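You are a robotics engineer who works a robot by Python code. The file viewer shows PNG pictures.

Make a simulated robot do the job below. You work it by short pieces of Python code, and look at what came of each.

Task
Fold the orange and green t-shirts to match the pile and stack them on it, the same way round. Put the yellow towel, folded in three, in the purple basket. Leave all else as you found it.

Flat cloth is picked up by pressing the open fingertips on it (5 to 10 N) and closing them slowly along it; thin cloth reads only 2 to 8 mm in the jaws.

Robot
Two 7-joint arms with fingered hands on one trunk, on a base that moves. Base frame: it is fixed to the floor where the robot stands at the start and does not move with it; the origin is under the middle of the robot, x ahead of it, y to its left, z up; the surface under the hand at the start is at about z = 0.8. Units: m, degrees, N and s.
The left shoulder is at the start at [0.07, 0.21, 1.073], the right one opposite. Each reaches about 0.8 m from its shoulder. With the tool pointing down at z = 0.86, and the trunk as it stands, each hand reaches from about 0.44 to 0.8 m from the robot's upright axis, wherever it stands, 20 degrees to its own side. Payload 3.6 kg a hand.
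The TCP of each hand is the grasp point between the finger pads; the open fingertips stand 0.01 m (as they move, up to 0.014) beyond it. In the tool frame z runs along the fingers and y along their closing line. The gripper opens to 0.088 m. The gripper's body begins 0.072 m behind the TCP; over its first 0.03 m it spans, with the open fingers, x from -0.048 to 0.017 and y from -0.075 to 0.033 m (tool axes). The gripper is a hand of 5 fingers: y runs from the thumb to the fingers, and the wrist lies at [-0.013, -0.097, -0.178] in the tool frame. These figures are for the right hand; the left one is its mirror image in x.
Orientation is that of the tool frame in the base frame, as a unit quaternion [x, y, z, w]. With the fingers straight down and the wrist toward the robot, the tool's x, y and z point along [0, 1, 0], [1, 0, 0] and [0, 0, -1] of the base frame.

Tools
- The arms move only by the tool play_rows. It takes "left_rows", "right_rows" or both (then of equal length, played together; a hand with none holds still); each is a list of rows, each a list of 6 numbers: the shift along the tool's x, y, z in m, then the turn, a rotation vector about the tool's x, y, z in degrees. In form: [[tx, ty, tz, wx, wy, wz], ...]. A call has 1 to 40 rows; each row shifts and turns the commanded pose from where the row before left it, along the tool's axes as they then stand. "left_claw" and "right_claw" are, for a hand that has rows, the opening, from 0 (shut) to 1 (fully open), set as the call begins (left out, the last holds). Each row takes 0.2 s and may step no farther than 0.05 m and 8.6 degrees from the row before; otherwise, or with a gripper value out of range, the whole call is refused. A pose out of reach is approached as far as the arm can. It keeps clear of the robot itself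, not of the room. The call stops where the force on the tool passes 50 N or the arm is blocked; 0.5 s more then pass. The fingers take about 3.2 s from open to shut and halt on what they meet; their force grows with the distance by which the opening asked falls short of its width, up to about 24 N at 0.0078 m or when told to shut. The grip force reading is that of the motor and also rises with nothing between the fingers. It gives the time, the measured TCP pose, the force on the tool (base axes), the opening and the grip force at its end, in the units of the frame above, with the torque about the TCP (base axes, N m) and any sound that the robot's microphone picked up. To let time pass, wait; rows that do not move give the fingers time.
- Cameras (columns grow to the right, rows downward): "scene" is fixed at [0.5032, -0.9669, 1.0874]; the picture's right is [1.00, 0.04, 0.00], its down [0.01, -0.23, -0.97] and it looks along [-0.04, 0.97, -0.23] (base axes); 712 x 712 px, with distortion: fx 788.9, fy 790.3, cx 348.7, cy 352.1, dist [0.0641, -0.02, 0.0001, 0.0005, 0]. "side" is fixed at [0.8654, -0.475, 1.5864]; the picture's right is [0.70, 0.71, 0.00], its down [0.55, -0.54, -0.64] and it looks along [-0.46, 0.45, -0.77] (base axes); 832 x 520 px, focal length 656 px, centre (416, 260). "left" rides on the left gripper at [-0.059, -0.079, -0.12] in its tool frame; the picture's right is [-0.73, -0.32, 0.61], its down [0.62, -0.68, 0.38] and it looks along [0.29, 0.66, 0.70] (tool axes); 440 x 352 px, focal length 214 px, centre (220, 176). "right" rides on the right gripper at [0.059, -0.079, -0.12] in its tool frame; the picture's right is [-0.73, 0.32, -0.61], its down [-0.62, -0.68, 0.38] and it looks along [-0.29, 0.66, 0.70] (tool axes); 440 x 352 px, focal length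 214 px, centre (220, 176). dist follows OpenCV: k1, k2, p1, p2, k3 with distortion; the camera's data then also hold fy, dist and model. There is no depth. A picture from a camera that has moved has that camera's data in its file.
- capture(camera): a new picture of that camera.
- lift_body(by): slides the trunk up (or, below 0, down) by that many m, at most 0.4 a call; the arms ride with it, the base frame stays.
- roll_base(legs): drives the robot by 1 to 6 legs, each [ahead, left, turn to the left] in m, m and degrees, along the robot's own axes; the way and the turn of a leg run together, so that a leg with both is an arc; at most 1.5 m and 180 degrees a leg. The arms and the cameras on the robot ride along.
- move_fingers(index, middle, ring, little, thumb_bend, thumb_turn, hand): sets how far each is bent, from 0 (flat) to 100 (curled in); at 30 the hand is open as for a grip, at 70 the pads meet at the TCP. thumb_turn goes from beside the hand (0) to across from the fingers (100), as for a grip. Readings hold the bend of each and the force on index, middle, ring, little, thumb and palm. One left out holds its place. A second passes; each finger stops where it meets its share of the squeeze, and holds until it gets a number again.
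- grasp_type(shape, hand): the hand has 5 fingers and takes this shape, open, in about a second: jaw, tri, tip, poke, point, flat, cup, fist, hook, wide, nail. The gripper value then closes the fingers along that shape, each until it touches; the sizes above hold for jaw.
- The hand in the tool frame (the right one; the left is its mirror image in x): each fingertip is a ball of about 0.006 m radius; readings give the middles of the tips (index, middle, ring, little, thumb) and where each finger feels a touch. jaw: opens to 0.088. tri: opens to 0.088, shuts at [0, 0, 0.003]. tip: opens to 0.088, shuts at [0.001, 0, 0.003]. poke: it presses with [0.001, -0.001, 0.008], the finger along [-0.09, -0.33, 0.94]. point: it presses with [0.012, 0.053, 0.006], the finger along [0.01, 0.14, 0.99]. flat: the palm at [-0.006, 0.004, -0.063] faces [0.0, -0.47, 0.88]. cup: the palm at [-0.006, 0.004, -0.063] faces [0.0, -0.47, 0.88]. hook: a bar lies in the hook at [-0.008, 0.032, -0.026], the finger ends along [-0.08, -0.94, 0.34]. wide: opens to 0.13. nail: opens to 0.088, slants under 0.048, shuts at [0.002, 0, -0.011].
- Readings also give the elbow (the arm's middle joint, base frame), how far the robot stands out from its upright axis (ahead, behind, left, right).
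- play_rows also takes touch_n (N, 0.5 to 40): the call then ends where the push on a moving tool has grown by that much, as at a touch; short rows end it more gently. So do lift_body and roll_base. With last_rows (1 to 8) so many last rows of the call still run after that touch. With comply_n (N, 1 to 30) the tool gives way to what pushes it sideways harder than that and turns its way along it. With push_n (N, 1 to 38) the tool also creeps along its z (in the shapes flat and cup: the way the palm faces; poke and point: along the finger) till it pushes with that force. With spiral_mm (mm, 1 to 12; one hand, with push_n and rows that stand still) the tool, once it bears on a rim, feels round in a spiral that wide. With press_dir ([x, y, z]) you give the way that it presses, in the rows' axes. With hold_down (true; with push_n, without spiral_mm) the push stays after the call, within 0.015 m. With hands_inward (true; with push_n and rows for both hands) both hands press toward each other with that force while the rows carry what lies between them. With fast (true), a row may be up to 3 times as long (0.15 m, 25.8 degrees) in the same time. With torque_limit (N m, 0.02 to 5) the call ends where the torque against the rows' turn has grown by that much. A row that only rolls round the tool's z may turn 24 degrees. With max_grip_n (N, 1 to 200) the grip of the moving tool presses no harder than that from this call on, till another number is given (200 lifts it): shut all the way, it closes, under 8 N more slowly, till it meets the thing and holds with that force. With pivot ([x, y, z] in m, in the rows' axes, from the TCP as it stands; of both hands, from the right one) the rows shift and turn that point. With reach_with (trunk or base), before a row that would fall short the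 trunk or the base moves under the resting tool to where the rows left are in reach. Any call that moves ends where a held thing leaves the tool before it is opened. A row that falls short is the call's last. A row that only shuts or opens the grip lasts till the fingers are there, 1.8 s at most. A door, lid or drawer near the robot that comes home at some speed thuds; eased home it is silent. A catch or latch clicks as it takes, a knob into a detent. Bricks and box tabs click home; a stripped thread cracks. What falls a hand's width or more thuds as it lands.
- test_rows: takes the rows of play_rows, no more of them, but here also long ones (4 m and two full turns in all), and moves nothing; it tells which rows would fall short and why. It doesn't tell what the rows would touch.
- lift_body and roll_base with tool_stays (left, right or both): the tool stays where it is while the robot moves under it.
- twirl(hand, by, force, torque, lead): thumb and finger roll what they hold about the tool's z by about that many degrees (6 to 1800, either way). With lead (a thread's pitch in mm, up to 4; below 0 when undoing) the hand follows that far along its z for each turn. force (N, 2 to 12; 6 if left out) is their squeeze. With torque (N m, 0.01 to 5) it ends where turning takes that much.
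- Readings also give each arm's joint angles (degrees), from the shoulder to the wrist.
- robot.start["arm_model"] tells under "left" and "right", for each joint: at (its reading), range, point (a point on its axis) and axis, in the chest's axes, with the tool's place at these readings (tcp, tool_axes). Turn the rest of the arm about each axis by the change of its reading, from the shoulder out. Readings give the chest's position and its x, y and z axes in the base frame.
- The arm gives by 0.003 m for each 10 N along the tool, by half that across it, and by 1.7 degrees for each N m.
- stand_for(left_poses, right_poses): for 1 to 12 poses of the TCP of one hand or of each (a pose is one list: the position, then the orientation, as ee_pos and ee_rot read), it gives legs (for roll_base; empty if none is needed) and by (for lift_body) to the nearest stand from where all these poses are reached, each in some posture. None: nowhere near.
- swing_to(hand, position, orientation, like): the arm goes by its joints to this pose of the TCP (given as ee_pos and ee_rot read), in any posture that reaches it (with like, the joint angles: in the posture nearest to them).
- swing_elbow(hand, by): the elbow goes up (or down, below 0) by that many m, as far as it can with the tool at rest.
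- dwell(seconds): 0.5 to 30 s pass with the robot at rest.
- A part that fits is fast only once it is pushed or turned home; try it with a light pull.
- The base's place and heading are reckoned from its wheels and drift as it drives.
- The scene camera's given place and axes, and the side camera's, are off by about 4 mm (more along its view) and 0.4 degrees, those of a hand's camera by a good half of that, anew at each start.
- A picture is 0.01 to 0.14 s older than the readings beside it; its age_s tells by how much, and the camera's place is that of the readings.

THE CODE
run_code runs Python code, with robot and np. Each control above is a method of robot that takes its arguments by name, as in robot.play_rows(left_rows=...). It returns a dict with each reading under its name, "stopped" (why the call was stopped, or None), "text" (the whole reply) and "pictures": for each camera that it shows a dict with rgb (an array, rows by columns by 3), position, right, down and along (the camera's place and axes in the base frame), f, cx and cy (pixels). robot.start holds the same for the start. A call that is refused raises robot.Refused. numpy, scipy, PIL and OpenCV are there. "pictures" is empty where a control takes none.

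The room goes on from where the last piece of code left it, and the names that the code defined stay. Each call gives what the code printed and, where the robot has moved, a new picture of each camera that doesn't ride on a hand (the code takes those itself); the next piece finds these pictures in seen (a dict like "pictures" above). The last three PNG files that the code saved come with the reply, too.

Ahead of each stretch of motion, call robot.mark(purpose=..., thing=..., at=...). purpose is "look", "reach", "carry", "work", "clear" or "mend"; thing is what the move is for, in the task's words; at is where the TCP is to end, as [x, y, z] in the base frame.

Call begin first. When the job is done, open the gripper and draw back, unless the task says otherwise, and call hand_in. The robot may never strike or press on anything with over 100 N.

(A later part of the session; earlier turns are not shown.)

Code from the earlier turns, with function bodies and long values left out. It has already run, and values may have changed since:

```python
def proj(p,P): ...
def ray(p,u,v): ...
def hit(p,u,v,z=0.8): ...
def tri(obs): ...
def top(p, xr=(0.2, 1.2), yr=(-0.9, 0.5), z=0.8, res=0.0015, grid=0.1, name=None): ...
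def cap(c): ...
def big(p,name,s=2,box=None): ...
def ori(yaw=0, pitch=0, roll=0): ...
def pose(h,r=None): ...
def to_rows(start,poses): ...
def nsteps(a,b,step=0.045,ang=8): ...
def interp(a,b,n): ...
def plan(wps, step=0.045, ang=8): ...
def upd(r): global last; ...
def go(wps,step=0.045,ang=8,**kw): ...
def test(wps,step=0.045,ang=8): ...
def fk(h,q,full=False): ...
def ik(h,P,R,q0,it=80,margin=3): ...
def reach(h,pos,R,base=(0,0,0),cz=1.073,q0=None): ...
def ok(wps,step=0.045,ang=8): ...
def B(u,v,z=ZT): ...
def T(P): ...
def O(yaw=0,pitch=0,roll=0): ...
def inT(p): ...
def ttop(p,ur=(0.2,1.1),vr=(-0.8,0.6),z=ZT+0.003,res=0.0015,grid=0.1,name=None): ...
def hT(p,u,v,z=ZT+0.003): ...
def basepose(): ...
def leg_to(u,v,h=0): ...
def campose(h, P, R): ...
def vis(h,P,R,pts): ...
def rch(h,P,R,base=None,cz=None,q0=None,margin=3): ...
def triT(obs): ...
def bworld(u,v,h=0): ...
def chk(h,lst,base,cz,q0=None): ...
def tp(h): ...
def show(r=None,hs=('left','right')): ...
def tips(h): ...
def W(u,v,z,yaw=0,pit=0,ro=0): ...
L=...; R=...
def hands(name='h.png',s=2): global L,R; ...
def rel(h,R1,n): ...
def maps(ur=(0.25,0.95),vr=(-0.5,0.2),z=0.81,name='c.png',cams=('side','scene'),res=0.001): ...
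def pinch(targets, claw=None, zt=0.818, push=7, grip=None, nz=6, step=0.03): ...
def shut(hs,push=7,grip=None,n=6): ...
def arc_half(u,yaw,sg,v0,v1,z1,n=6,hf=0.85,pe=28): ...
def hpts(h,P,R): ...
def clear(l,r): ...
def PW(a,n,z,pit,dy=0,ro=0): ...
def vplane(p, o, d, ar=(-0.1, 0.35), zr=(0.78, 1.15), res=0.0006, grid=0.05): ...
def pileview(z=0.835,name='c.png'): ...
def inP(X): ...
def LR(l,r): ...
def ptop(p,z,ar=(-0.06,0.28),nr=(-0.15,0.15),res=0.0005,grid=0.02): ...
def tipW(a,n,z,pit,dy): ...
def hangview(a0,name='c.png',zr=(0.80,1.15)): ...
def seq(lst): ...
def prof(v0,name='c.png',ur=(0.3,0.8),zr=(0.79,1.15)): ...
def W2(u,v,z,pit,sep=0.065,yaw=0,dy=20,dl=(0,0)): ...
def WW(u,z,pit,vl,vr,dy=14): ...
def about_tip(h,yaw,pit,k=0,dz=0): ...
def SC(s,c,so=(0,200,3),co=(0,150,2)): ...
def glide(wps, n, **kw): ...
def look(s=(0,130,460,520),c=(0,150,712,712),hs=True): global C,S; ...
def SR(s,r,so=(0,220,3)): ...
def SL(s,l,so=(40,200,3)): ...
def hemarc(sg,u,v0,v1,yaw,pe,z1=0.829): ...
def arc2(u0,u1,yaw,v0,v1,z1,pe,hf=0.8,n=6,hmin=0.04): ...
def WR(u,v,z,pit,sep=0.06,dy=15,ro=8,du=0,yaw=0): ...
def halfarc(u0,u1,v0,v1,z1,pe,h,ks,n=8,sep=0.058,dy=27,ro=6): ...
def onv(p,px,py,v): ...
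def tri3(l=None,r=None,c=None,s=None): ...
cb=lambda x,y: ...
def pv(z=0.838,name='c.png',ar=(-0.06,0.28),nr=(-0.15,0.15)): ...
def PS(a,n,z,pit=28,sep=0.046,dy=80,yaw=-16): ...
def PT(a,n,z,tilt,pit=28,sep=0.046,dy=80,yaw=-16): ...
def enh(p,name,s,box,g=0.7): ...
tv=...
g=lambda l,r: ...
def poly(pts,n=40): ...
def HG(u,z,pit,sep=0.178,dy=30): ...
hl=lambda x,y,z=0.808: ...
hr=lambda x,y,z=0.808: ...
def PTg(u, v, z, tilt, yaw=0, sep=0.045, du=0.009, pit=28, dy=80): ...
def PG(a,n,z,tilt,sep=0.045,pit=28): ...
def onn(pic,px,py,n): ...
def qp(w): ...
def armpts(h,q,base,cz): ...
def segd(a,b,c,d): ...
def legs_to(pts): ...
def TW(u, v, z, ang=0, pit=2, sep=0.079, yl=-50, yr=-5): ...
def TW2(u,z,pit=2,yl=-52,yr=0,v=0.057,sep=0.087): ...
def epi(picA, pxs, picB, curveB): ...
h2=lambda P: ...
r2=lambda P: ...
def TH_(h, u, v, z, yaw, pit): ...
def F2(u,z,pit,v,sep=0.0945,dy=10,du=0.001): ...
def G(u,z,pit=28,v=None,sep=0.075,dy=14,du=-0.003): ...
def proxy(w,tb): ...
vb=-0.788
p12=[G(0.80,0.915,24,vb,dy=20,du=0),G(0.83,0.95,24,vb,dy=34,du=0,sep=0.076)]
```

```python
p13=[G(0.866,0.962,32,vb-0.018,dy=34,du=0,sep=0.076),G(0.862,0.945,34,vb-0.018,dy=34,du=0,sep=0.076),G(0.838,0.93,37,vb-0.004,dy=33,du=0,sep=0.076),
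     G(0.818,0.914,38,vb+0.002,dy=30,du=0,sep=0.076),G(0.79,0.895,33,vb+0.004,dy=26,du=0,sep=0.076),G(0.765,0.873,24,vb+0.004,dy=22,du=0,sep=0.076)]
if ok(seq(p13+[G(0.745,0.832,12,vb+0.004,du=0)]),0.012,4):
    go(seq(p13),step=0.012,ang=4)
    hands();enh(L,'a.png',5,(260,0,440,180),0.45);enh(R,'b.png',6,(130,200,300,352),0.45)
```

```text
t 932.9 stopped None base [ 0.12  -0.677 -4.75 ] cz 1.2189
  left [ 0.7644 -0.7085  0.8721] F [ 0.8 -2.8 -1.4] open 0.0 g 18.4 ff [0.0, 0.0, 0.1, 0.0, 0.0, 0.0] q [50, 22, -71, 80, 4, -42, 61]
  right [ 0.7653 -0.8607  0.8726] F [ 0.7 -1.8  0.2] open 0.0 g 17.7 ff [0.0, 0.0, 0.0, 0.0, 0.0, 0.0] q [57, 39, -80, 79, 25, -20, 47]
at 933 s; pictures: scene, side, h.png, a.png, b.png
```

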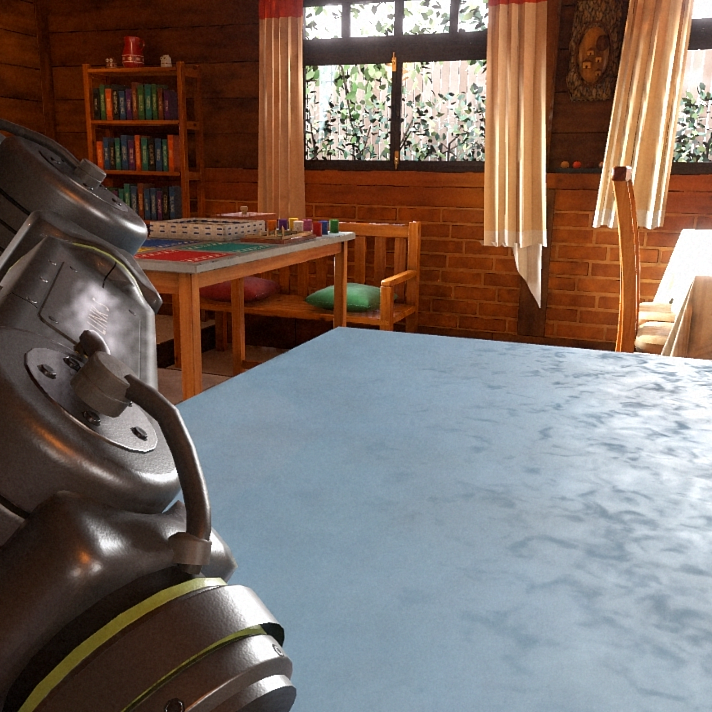

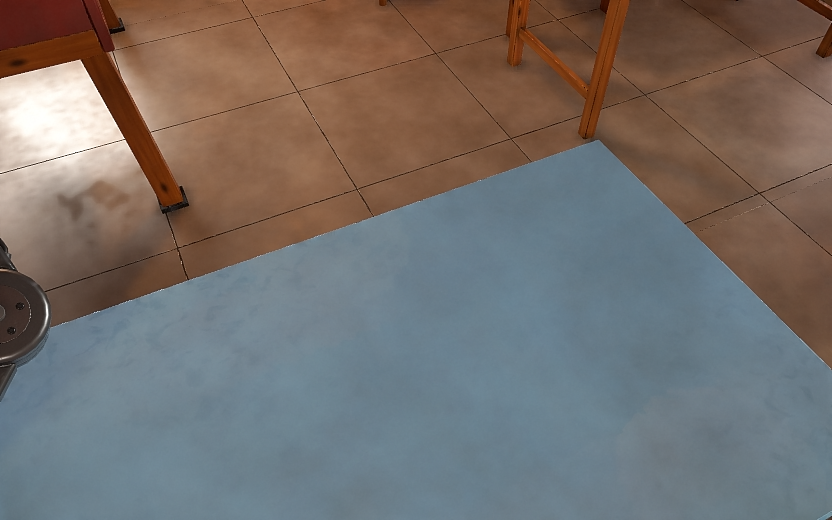

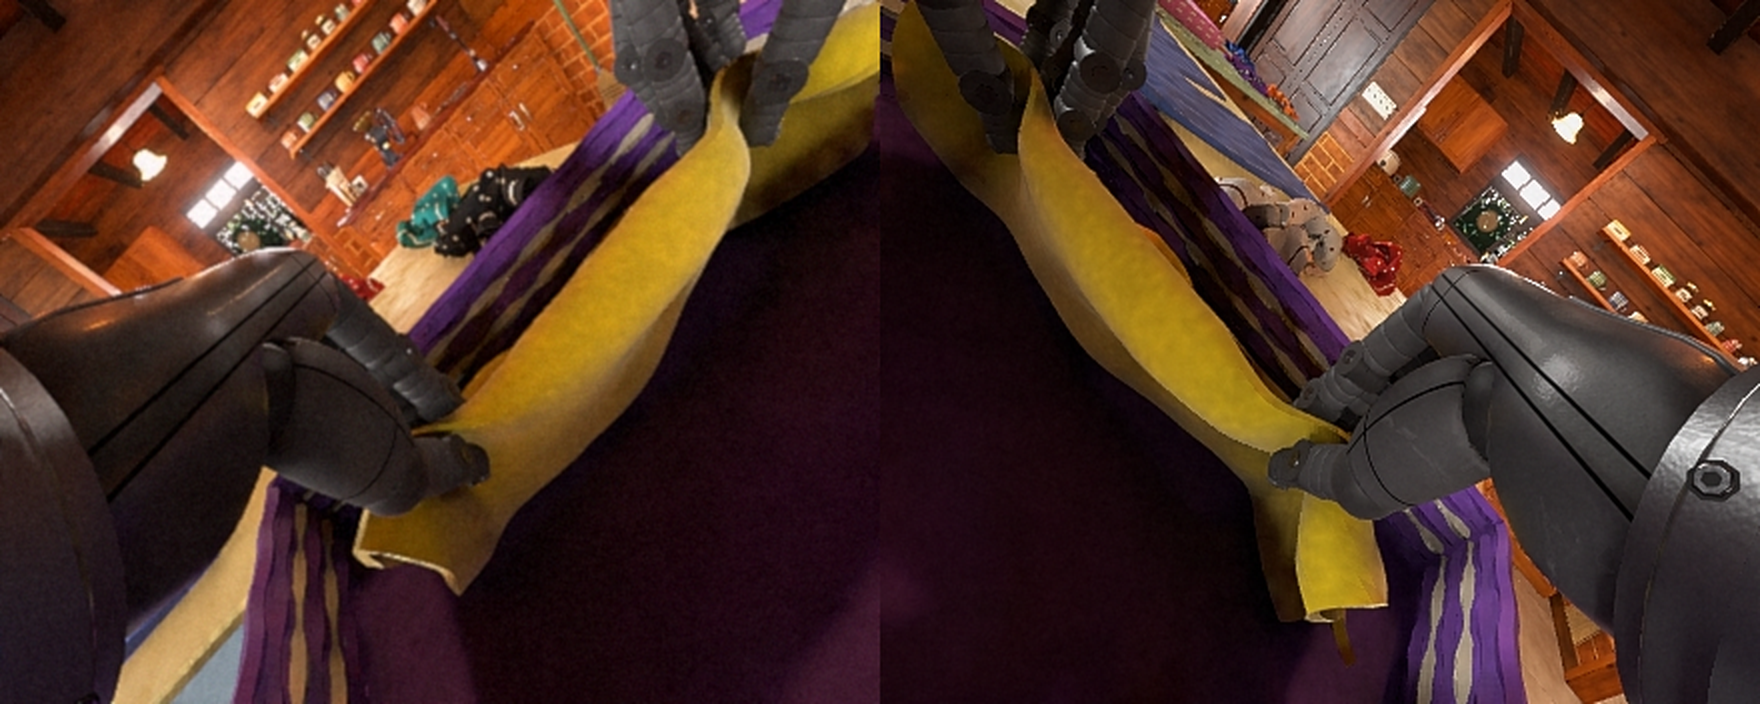

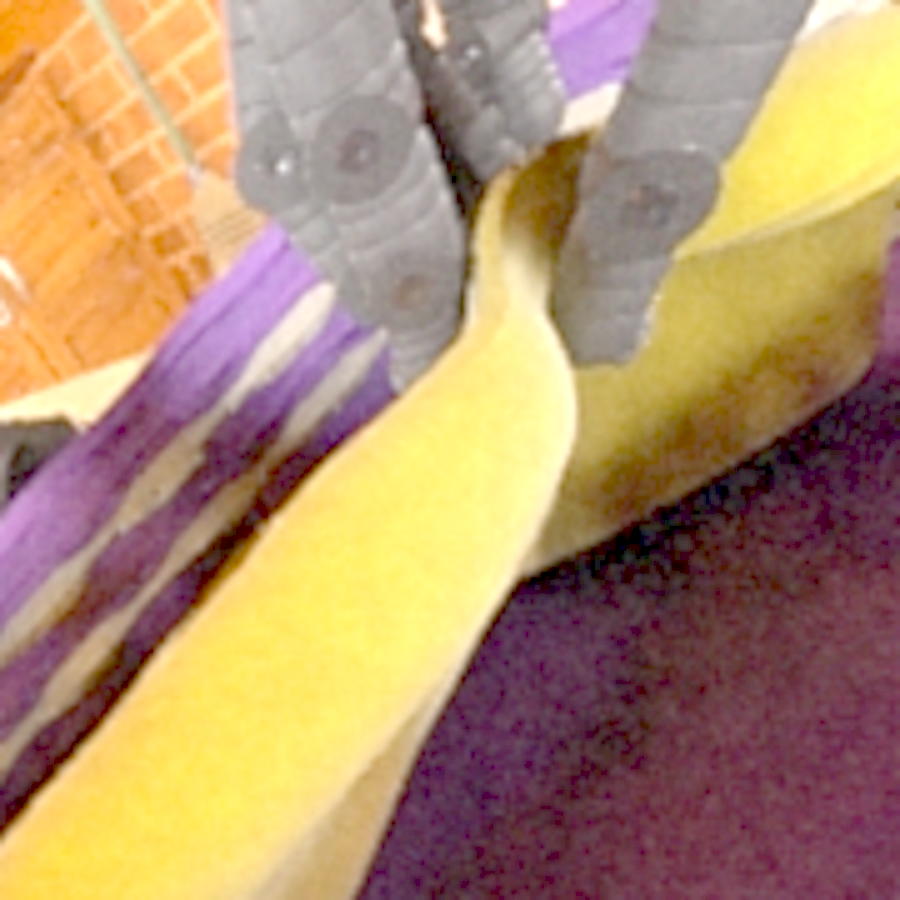

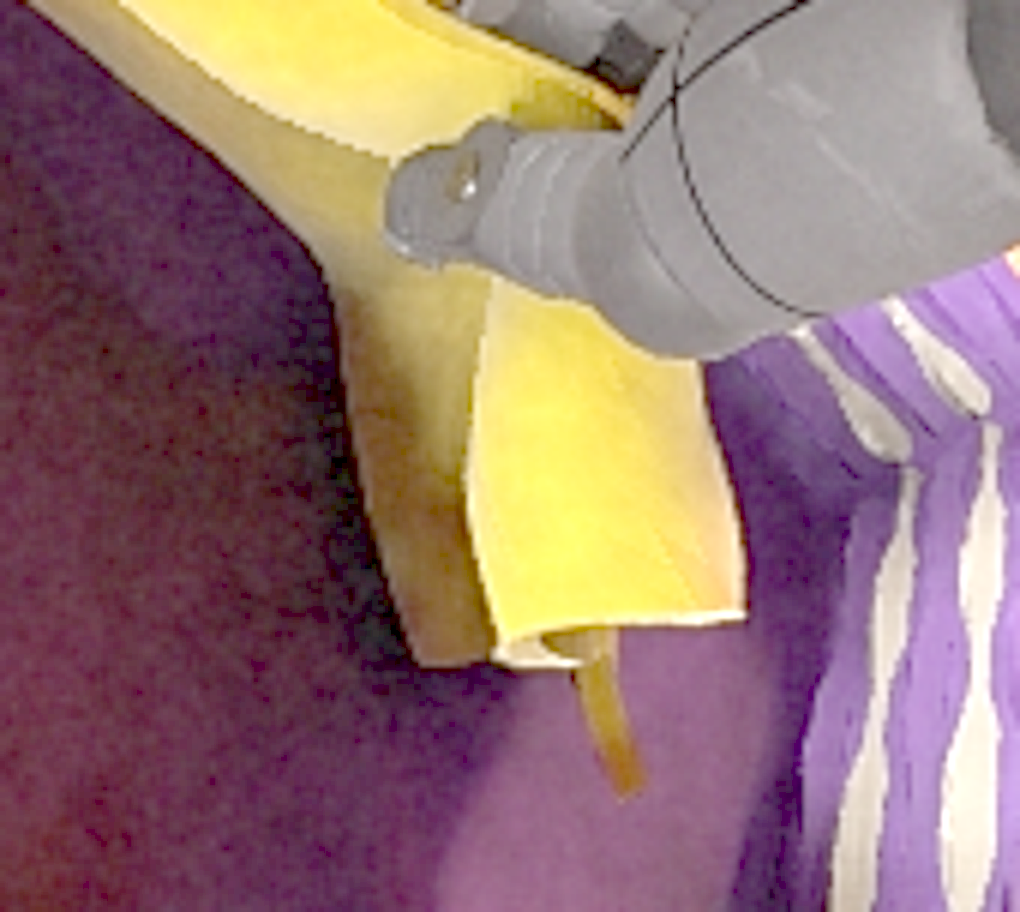

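```python
w=G(0.74,0.829,12,vb+0.004,dy=16,du=0,sep=0.076)
glide(w,7,touch_n=8)
hands()
```

```text
t 935.7 stopped None base [ 0.12  -0.677 -4.75 ] cz 1.22
  left [ 0.7394 -0.708   0.8307] F [ 0.9 -2.   1.9] open 0.0 g 18.0 ff [0.0, 0.1, 0.0, 0.1, 0.0, 0.0] q [50, 18, -74, 77, 11, -52, 61]
  right [ 0.7397 -0.8602  0.8294] F [ 1.2 -1.1  2.8] open 0.0 g 18.2 ff [0.0, 0.0, 0.0, 0.0, 0.1, 0.1] q [58, 36, -84, 79, 30, -31, 50]
at 936 s; pictures: scene, side, h.png
```

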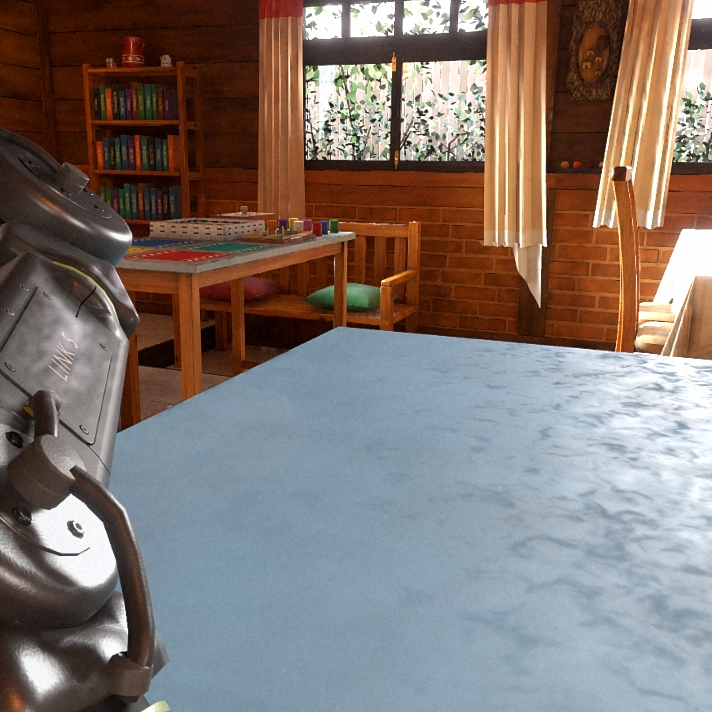

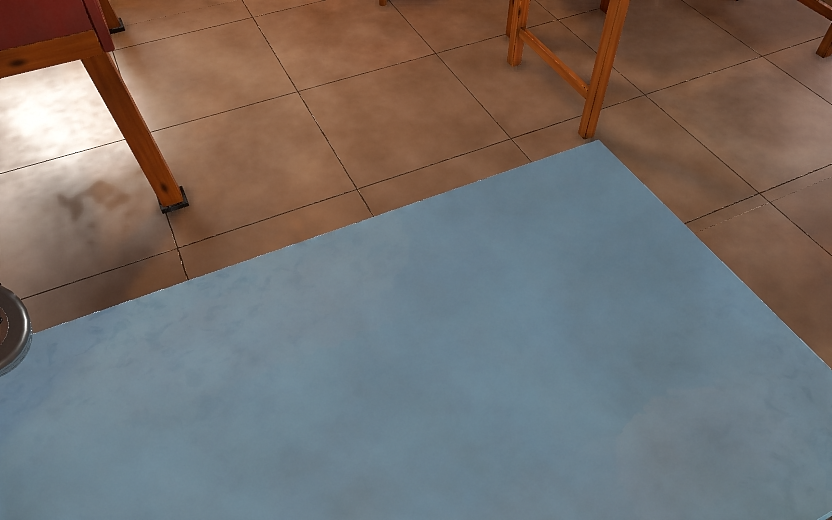

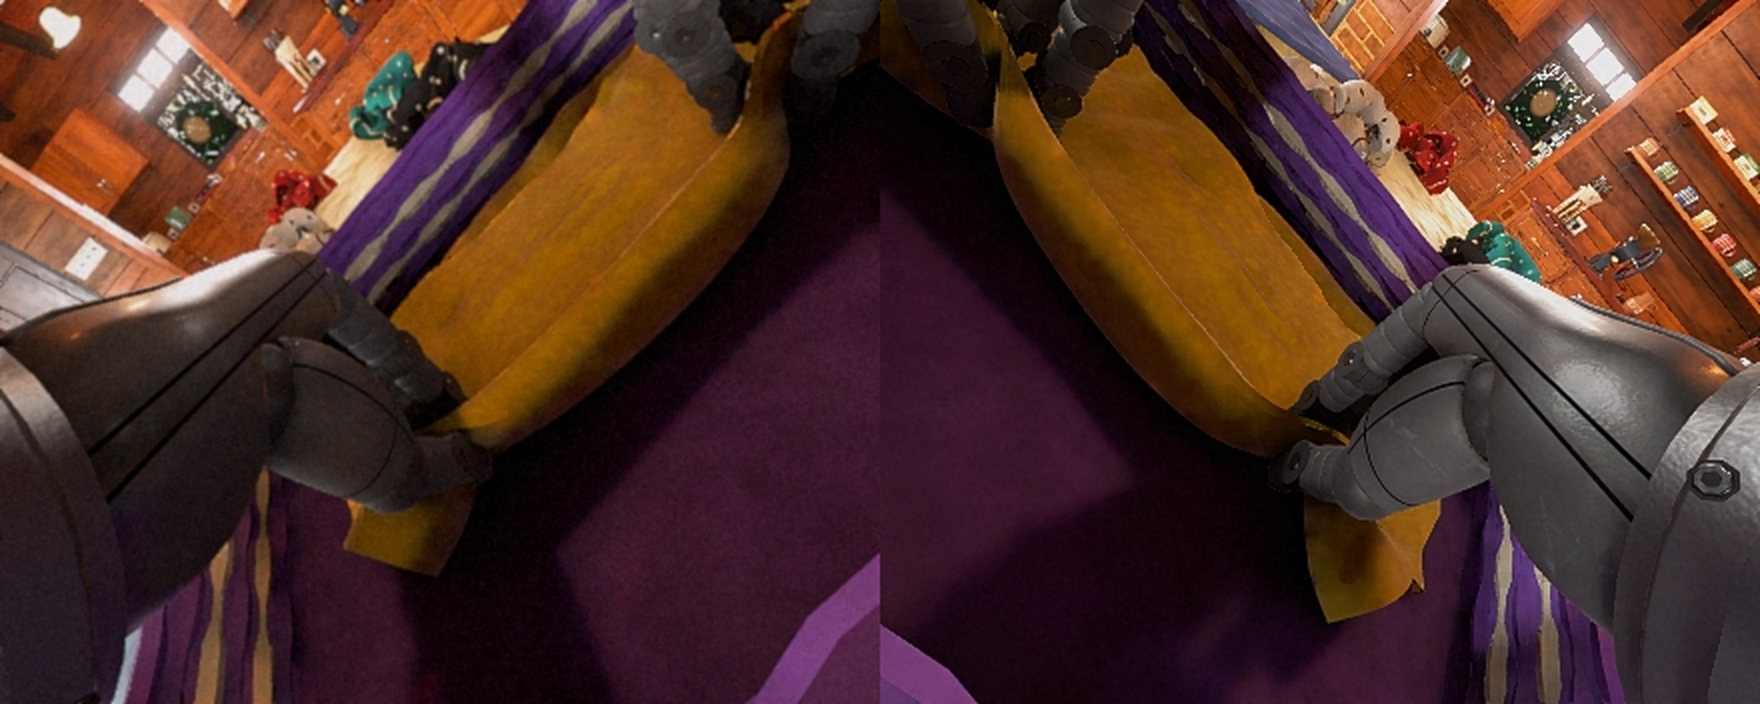

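```python
print('near rim inner',hl(750,700,0.87),hl(878,555,0.87),hr(882,628,0.87),hr(975,700,0.87))
robot.mark(purpose='clear',thing='yellow towel',at=list(B(0.72,vb,0.98)))
w=G(0.73,0.836,3,vb+0.004,dy=16,du=0,sep=0.076)
if ok(seq([w,G(0.728,0.90,-2,vb+0.004,dy=18,du=0,sep=0.08)]),0.02,4):
    glide(w,10,left_claw=0.8,right_claw=0.8,touch_n=10)
    print(np.round(tips('left')[[0,4]],3),np.round(tips('right')[[0,4]],3))
    hands()
```

```text
near rim inner [ 0.6358 -0.7275] [ 0.6365 -0.7466] [ 0.6319 -0.828 ] [ 0.6328 -0.8386]
t 938.3 stopped None base [ 0.12  -0.677 -4.75 ] cz 1.2199
  left [ 0.7306 -0.7085  0.8347] F [ 0.2 -0.3 -0.4] open 0.0717 g 0.1 ff [0.0, 0.0, 0.1, 0.0, 0.0, 0.0] q [54, 17, -73, 75, 24, -58, 53]
  right [ 0.73   -0.8597  0.8349] F [ 0.  -0.3  0.3] open 0.0704 g 0.0 ff [0.1, 0.0, 0.1, 0.1, 0.0, 0.0] q [64, 35, -89, 78, 46, -39, 41]
[[ 0.769 -0.725  0.833]
 [ 0.691 -0.696  0.83 ]] [[ 0.768 -0.844  0.833]
 [ 0.69  -0.871  0.831]]
at 938 s; pictures: scene, side, h.png
```

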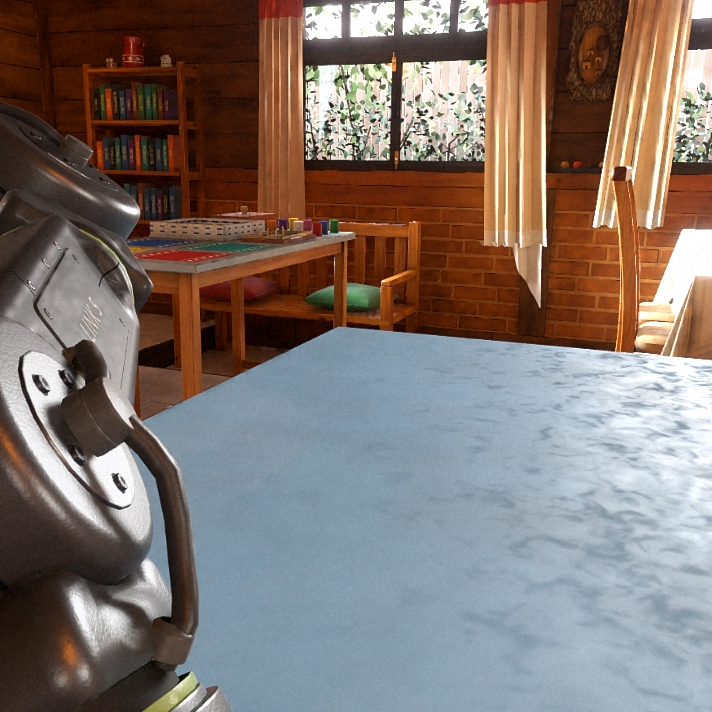

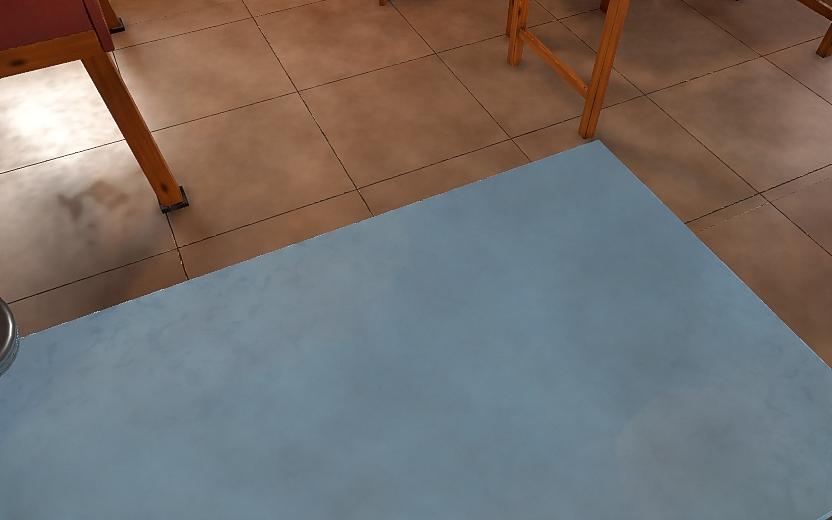

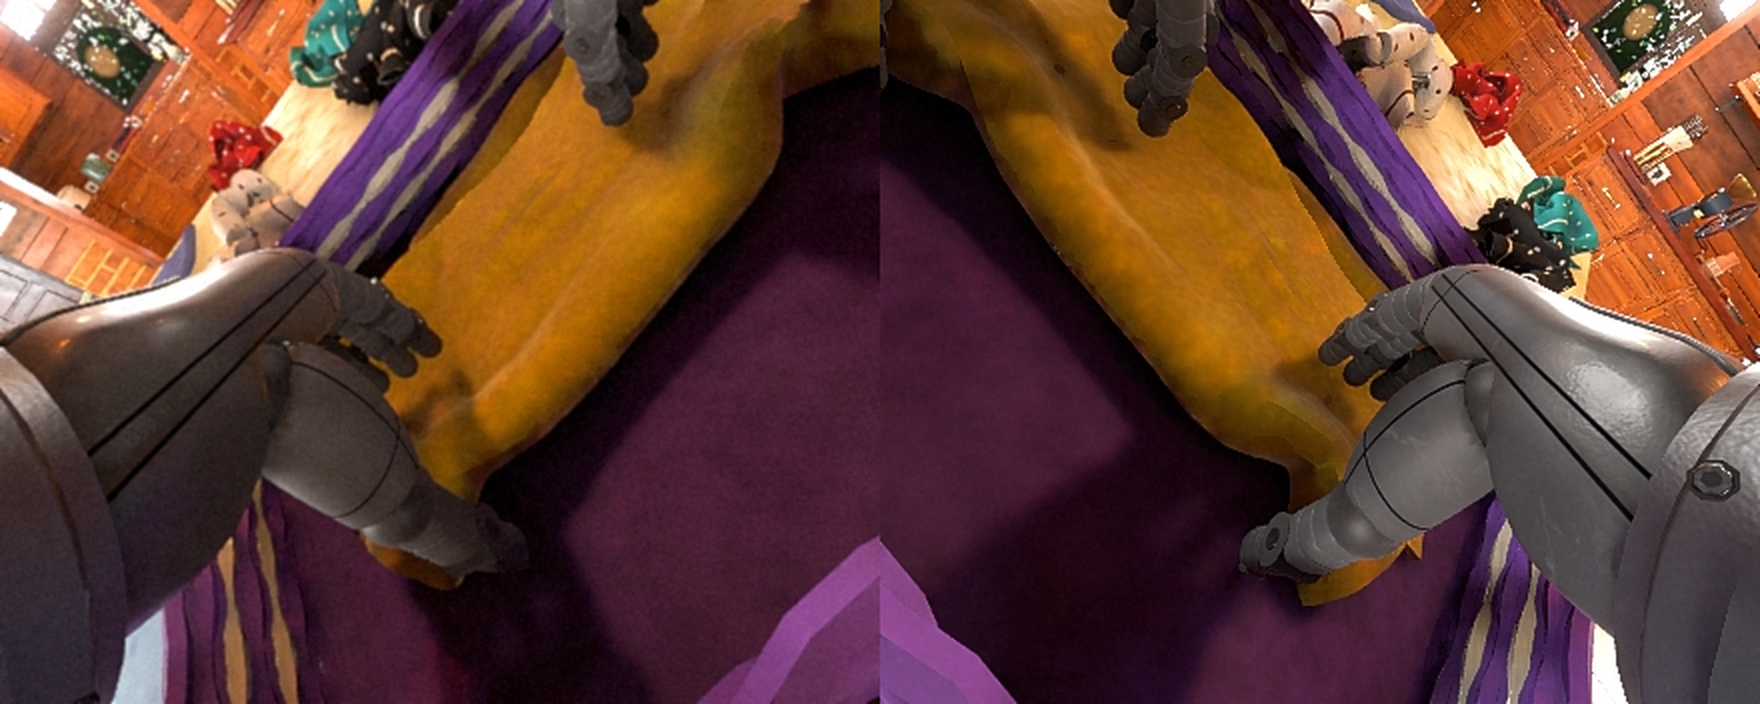

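```python
p14=[G(0.729,0.875,1,vb+0.004,dy=16,du=0,sep=0.078),G(0.72,0.94,-6,vb+0.006,dy=22,du=0,sep=0.10),G(0.68,1.01,-12,vb+0.015,dy=30,du=0,sep=0.14)]
robot.mark(purpose='clear',thing='yellow towel',at=list(p14[-1]['right'][0]))
if ok(seq(p14),0.02,5):
    go(seq(p14),step=0.02,ang=5)
    hands();tv((0.6,0.95),(-1.01,-0.56),0.828,0.0007,[L,R],'c.png',0.05)
```

```text
t 941.2 stopped None base [ 0.12  -0.677 -4.75 ] cz 1.2184
  left [ 0.6803 -0.6332  1.0105] F [-0.3  0.4  0.9] open 0.0717 g 0.0 ff [0.0, 0.1, 0.1, 0.0, 0.1, 0.0] q [86, 35, -86, 96, 71, -71, 38]
  right [ 0.679  -0.9125  1.0102] F [0.3 0.5 0.2] open 0.0704 g 0.1 ff [0.0, 0.0, 0.0, 0.1, 0.1, 0.1] q [85, 47, -85, 91, 82, -67, 11]
at 941 s; pictures: scene, side, h.png, c.png
```

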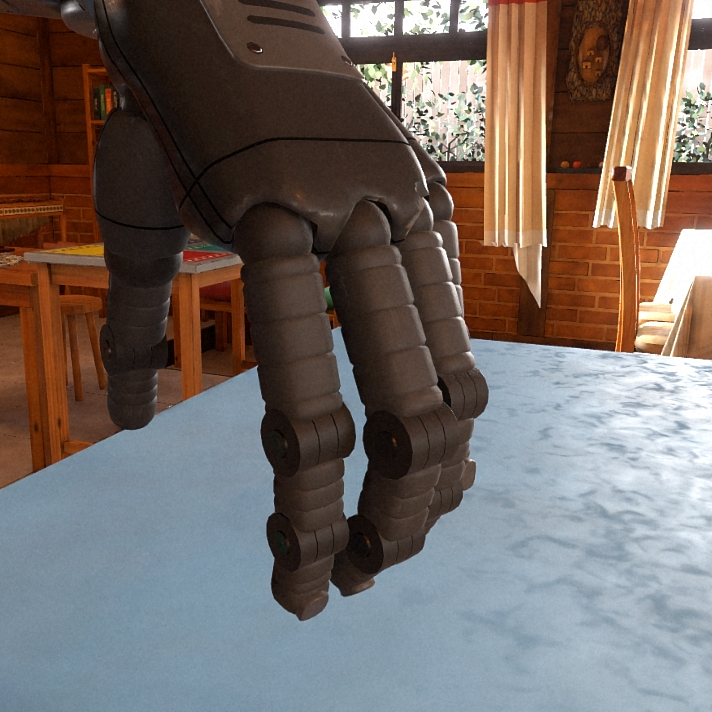

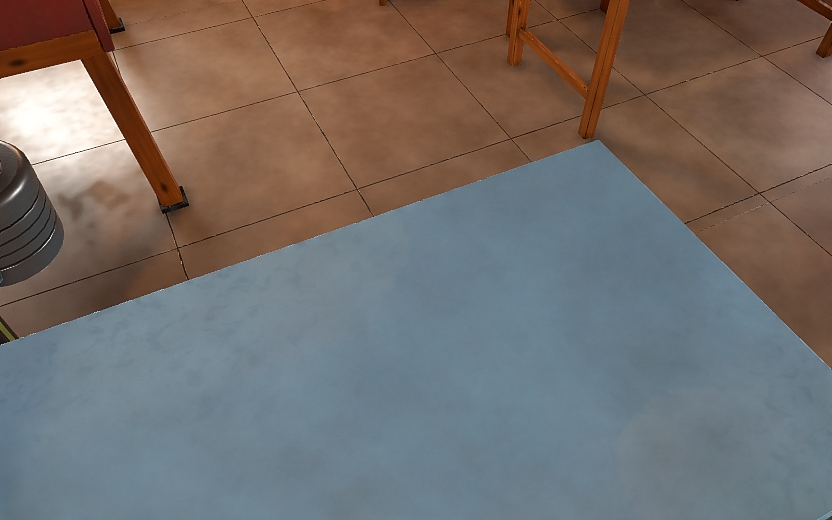

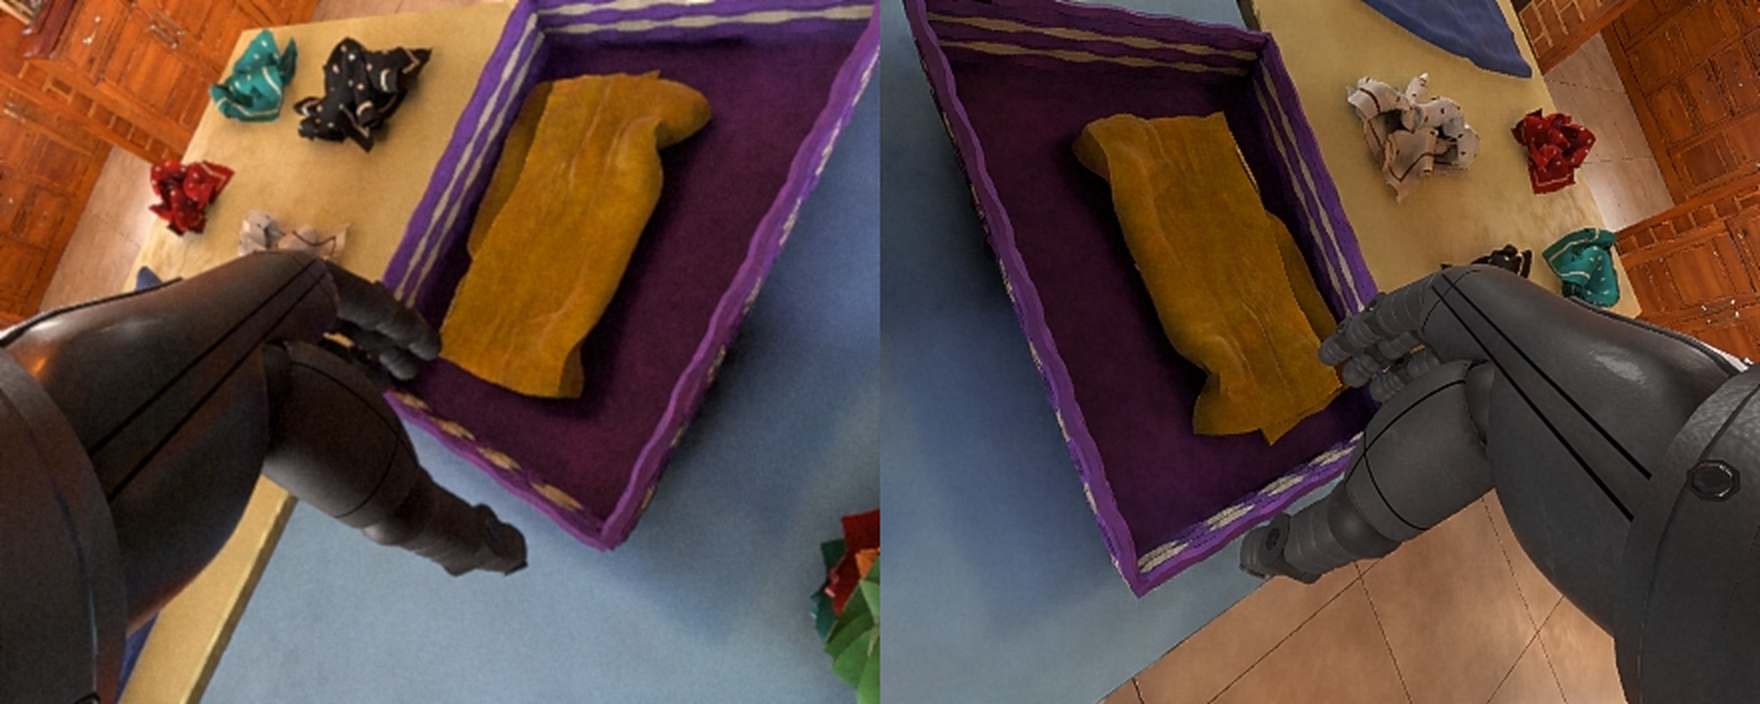

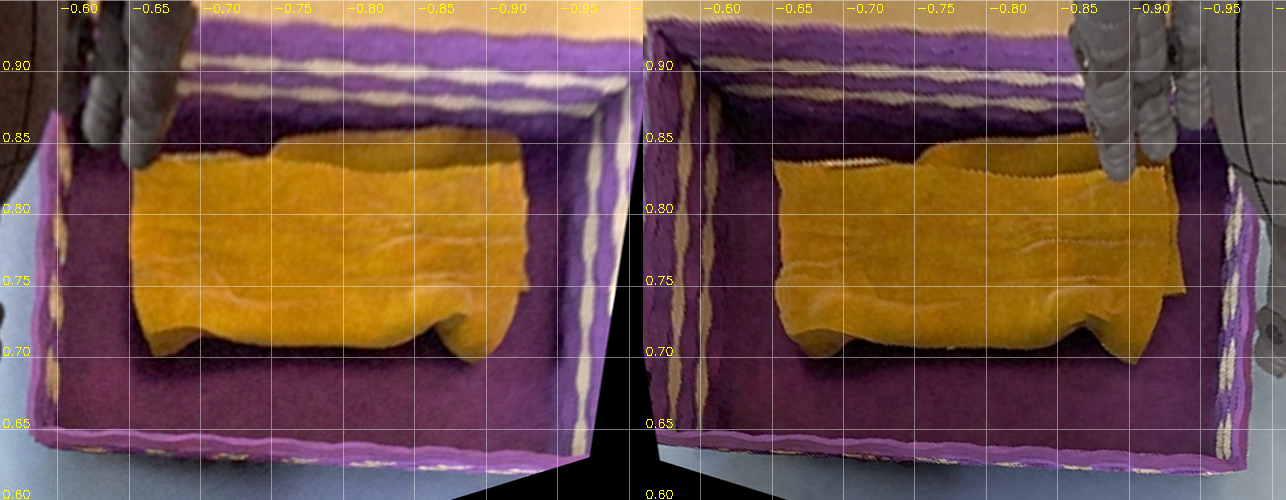

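```python
enh(L,'a.png',6,(205,25,370,210),0.55);enh(R,'b.png',6,(85,45,250,230),0.55)
for nm,(l,r) in dict(farL=((442,360),(1225,113)),D=((660,71),(1272,445)),nearR=((711,108),(1195,433)),nearL=((582,395),(1073,148)),topfarR=((553,83),(1340,385)),step=((472,258),(1266,211)),dent=((658,145),(1212,372))).items():
    print(nm,LR(l,r))
print('basket near-left',LR((605,548),(905,0)),'near-right',hr(1140,596,0.875),hl(605,548,0.875))
```

```text
farL (array([ 0.8376, -0.6503,  0.8204]), array([0.0063, 0.0063]))
D (array([ 0.7542, -0.9437,  0.8108]), array([0.0007, 0.0007]))
nearR (array([ 0.7005, -0.906 ,  0.8161]), array([0.001, 0.001]))
nearL (array([ 0.7039, -0.6702,  0.8141]), array([0.0008, 0.0008]))
topfarR (array([ 0.838 , -0.9248,  0.8229]), array([0.0017, 0.0017]))
step (array([ 0.8432, -0.7483,  0.8214]), array([0.0014, 0.0014]))
dent (array([ 0.7258, -0.8688,  0.8253]), array([0.0018, 0.0018]))
basket near-left (array([ 0.6411, -0.5869,  0.8448]), array([0.0019, 0.0019])) near-right [ 0.6205 -0.9681] [ 0.6393 -0.5941]
at 941 s; pictures: a.png, b.png
```

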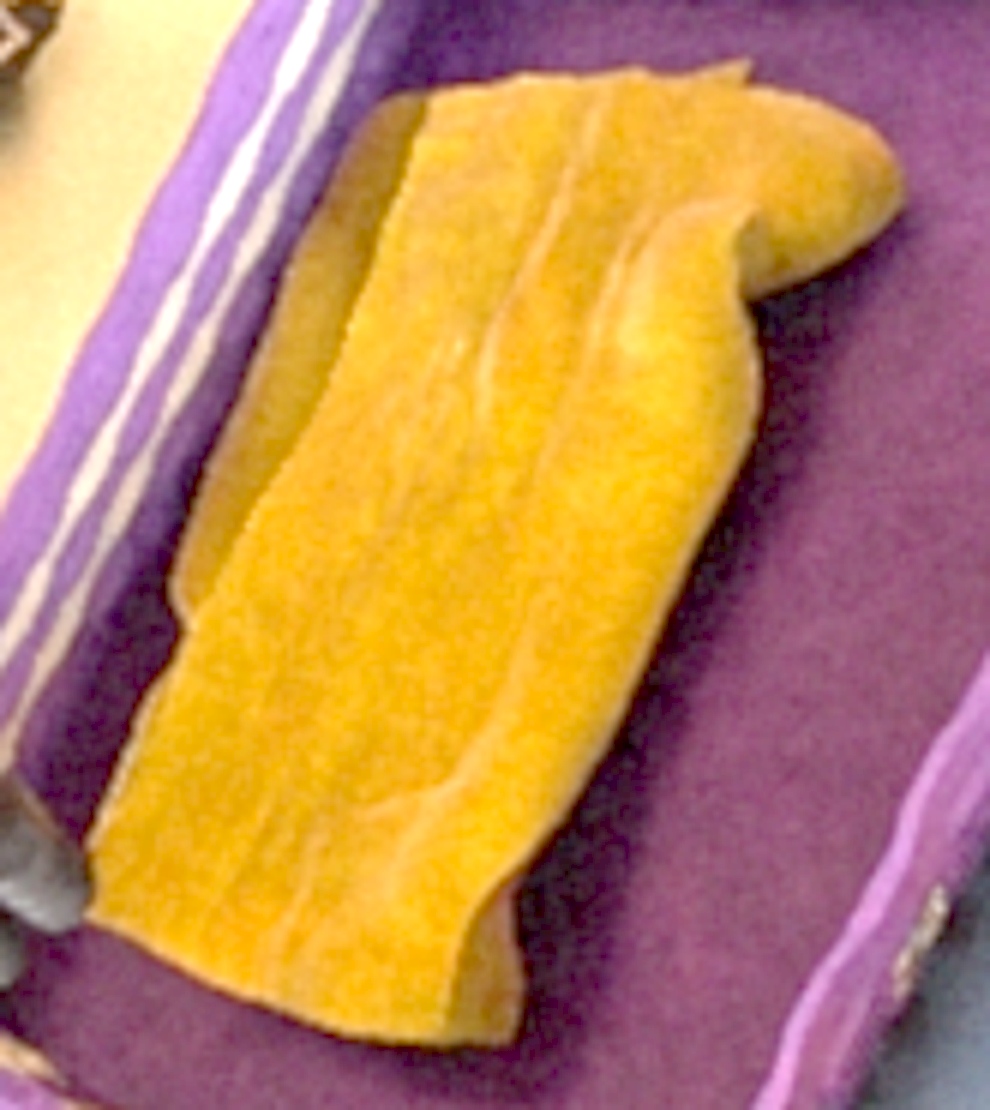

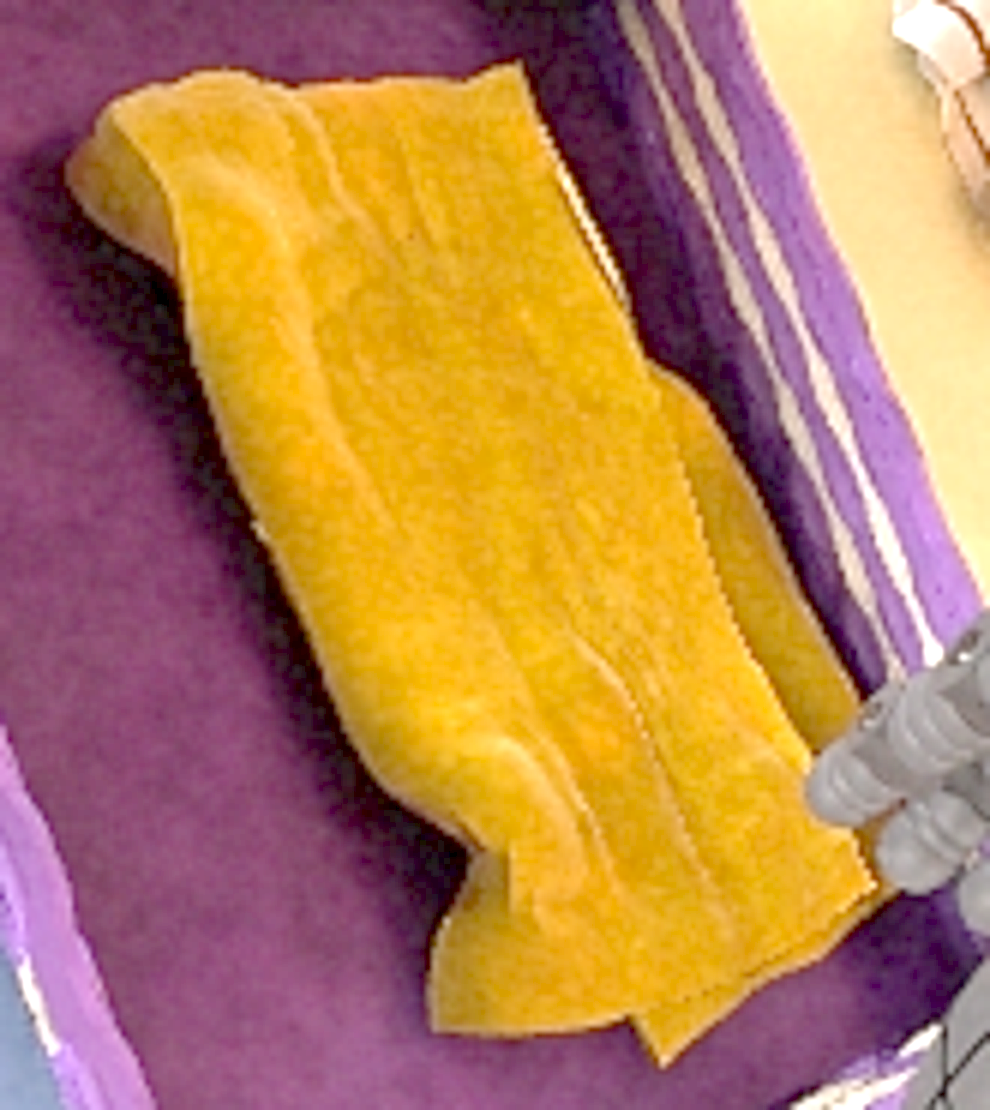

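```python
w={'left':[W(0.50,-0.47,1.03,-45,-8)],'right':[W(0.48,-0.87,1.03,45,-8)]}
robot.mark(purpose='clear',thing='yellow towel',at=list(w['right'][0][0]))
if ok(w,0.025,5):
    go(w,step=0.025,ang=5,left_claw=1,right_claw=1)
    hands();pv(0.895)
```

```text
t 944.5 stopped None base [ 0.12  -0.677 -4.75 ] cz 1.2194
  left [ 0.4999 -0.4701  1.0295] F [-1.  -0.   0.2] open 0.0821 g 0.0 ff [0.0, 0.0, 0.0, 0.0, 0.0, 0.1] q [86, 86, -86, 140, 82, -62, 16]
  right [ 0.4796 -0.87    1.0289] F [-0.1 -0.4  0.3] open 0.0878 g 0.0 ff [0.0, 0.0, 0.0, 0.0, 0.0, 0.0] q [83, 70, -82, 139, 78, -65, 22]
at 944 s; pictures: scene, side, h.png, c.png
```

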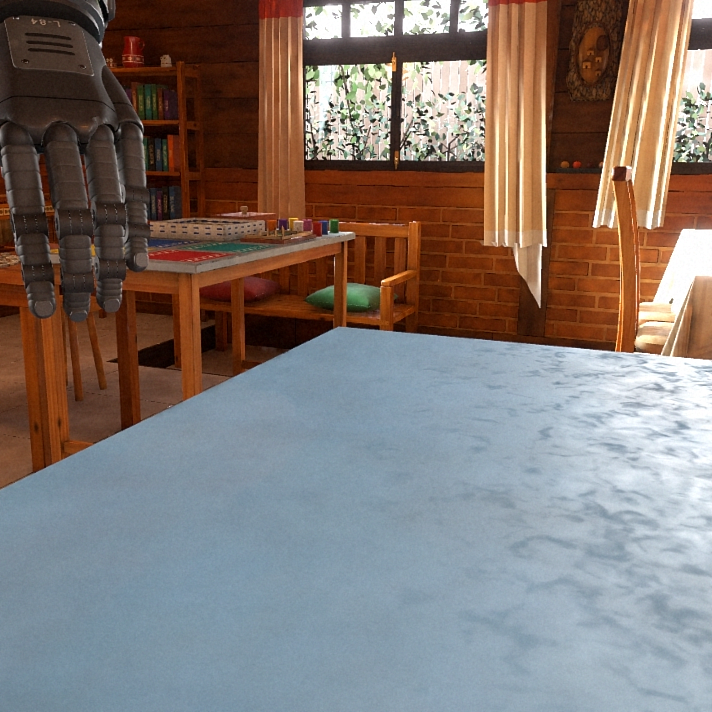

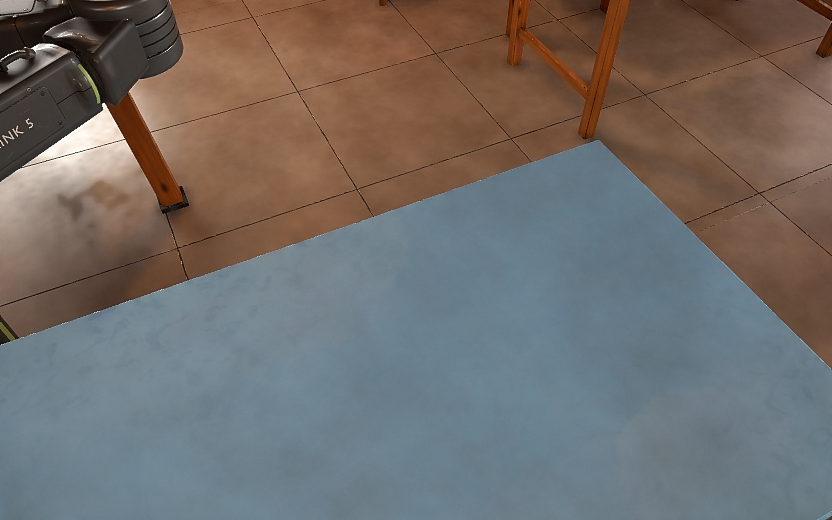

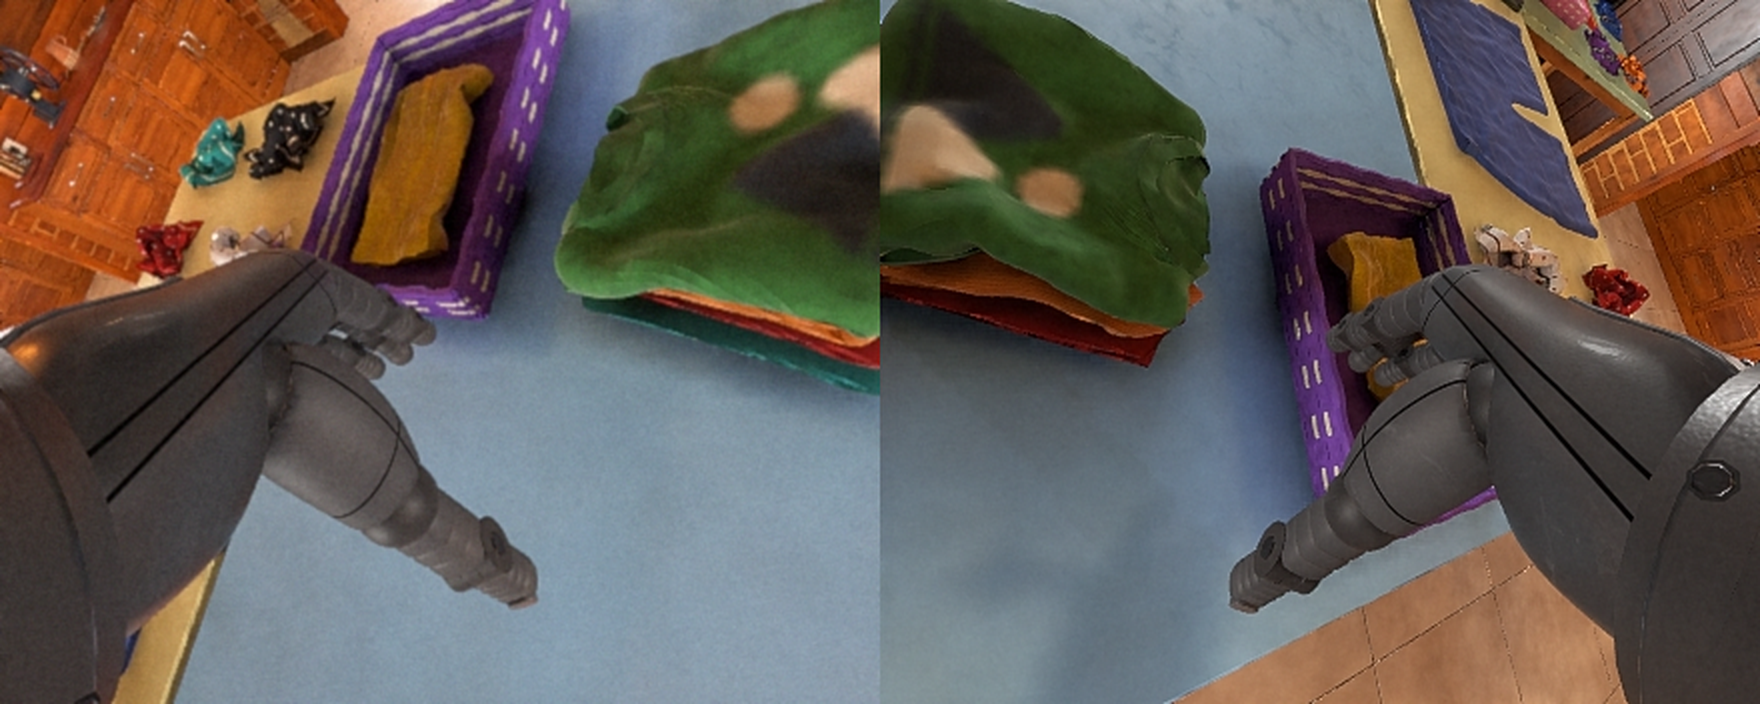

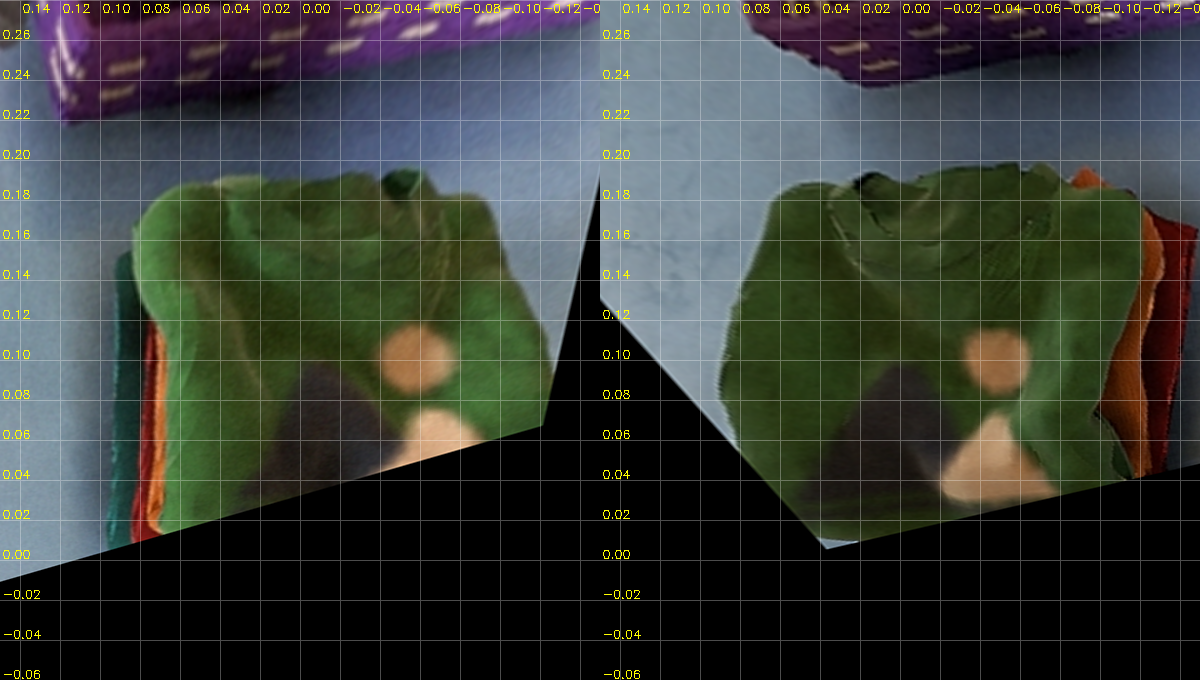

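Request:
hand_in()

```text
Handed in.
```

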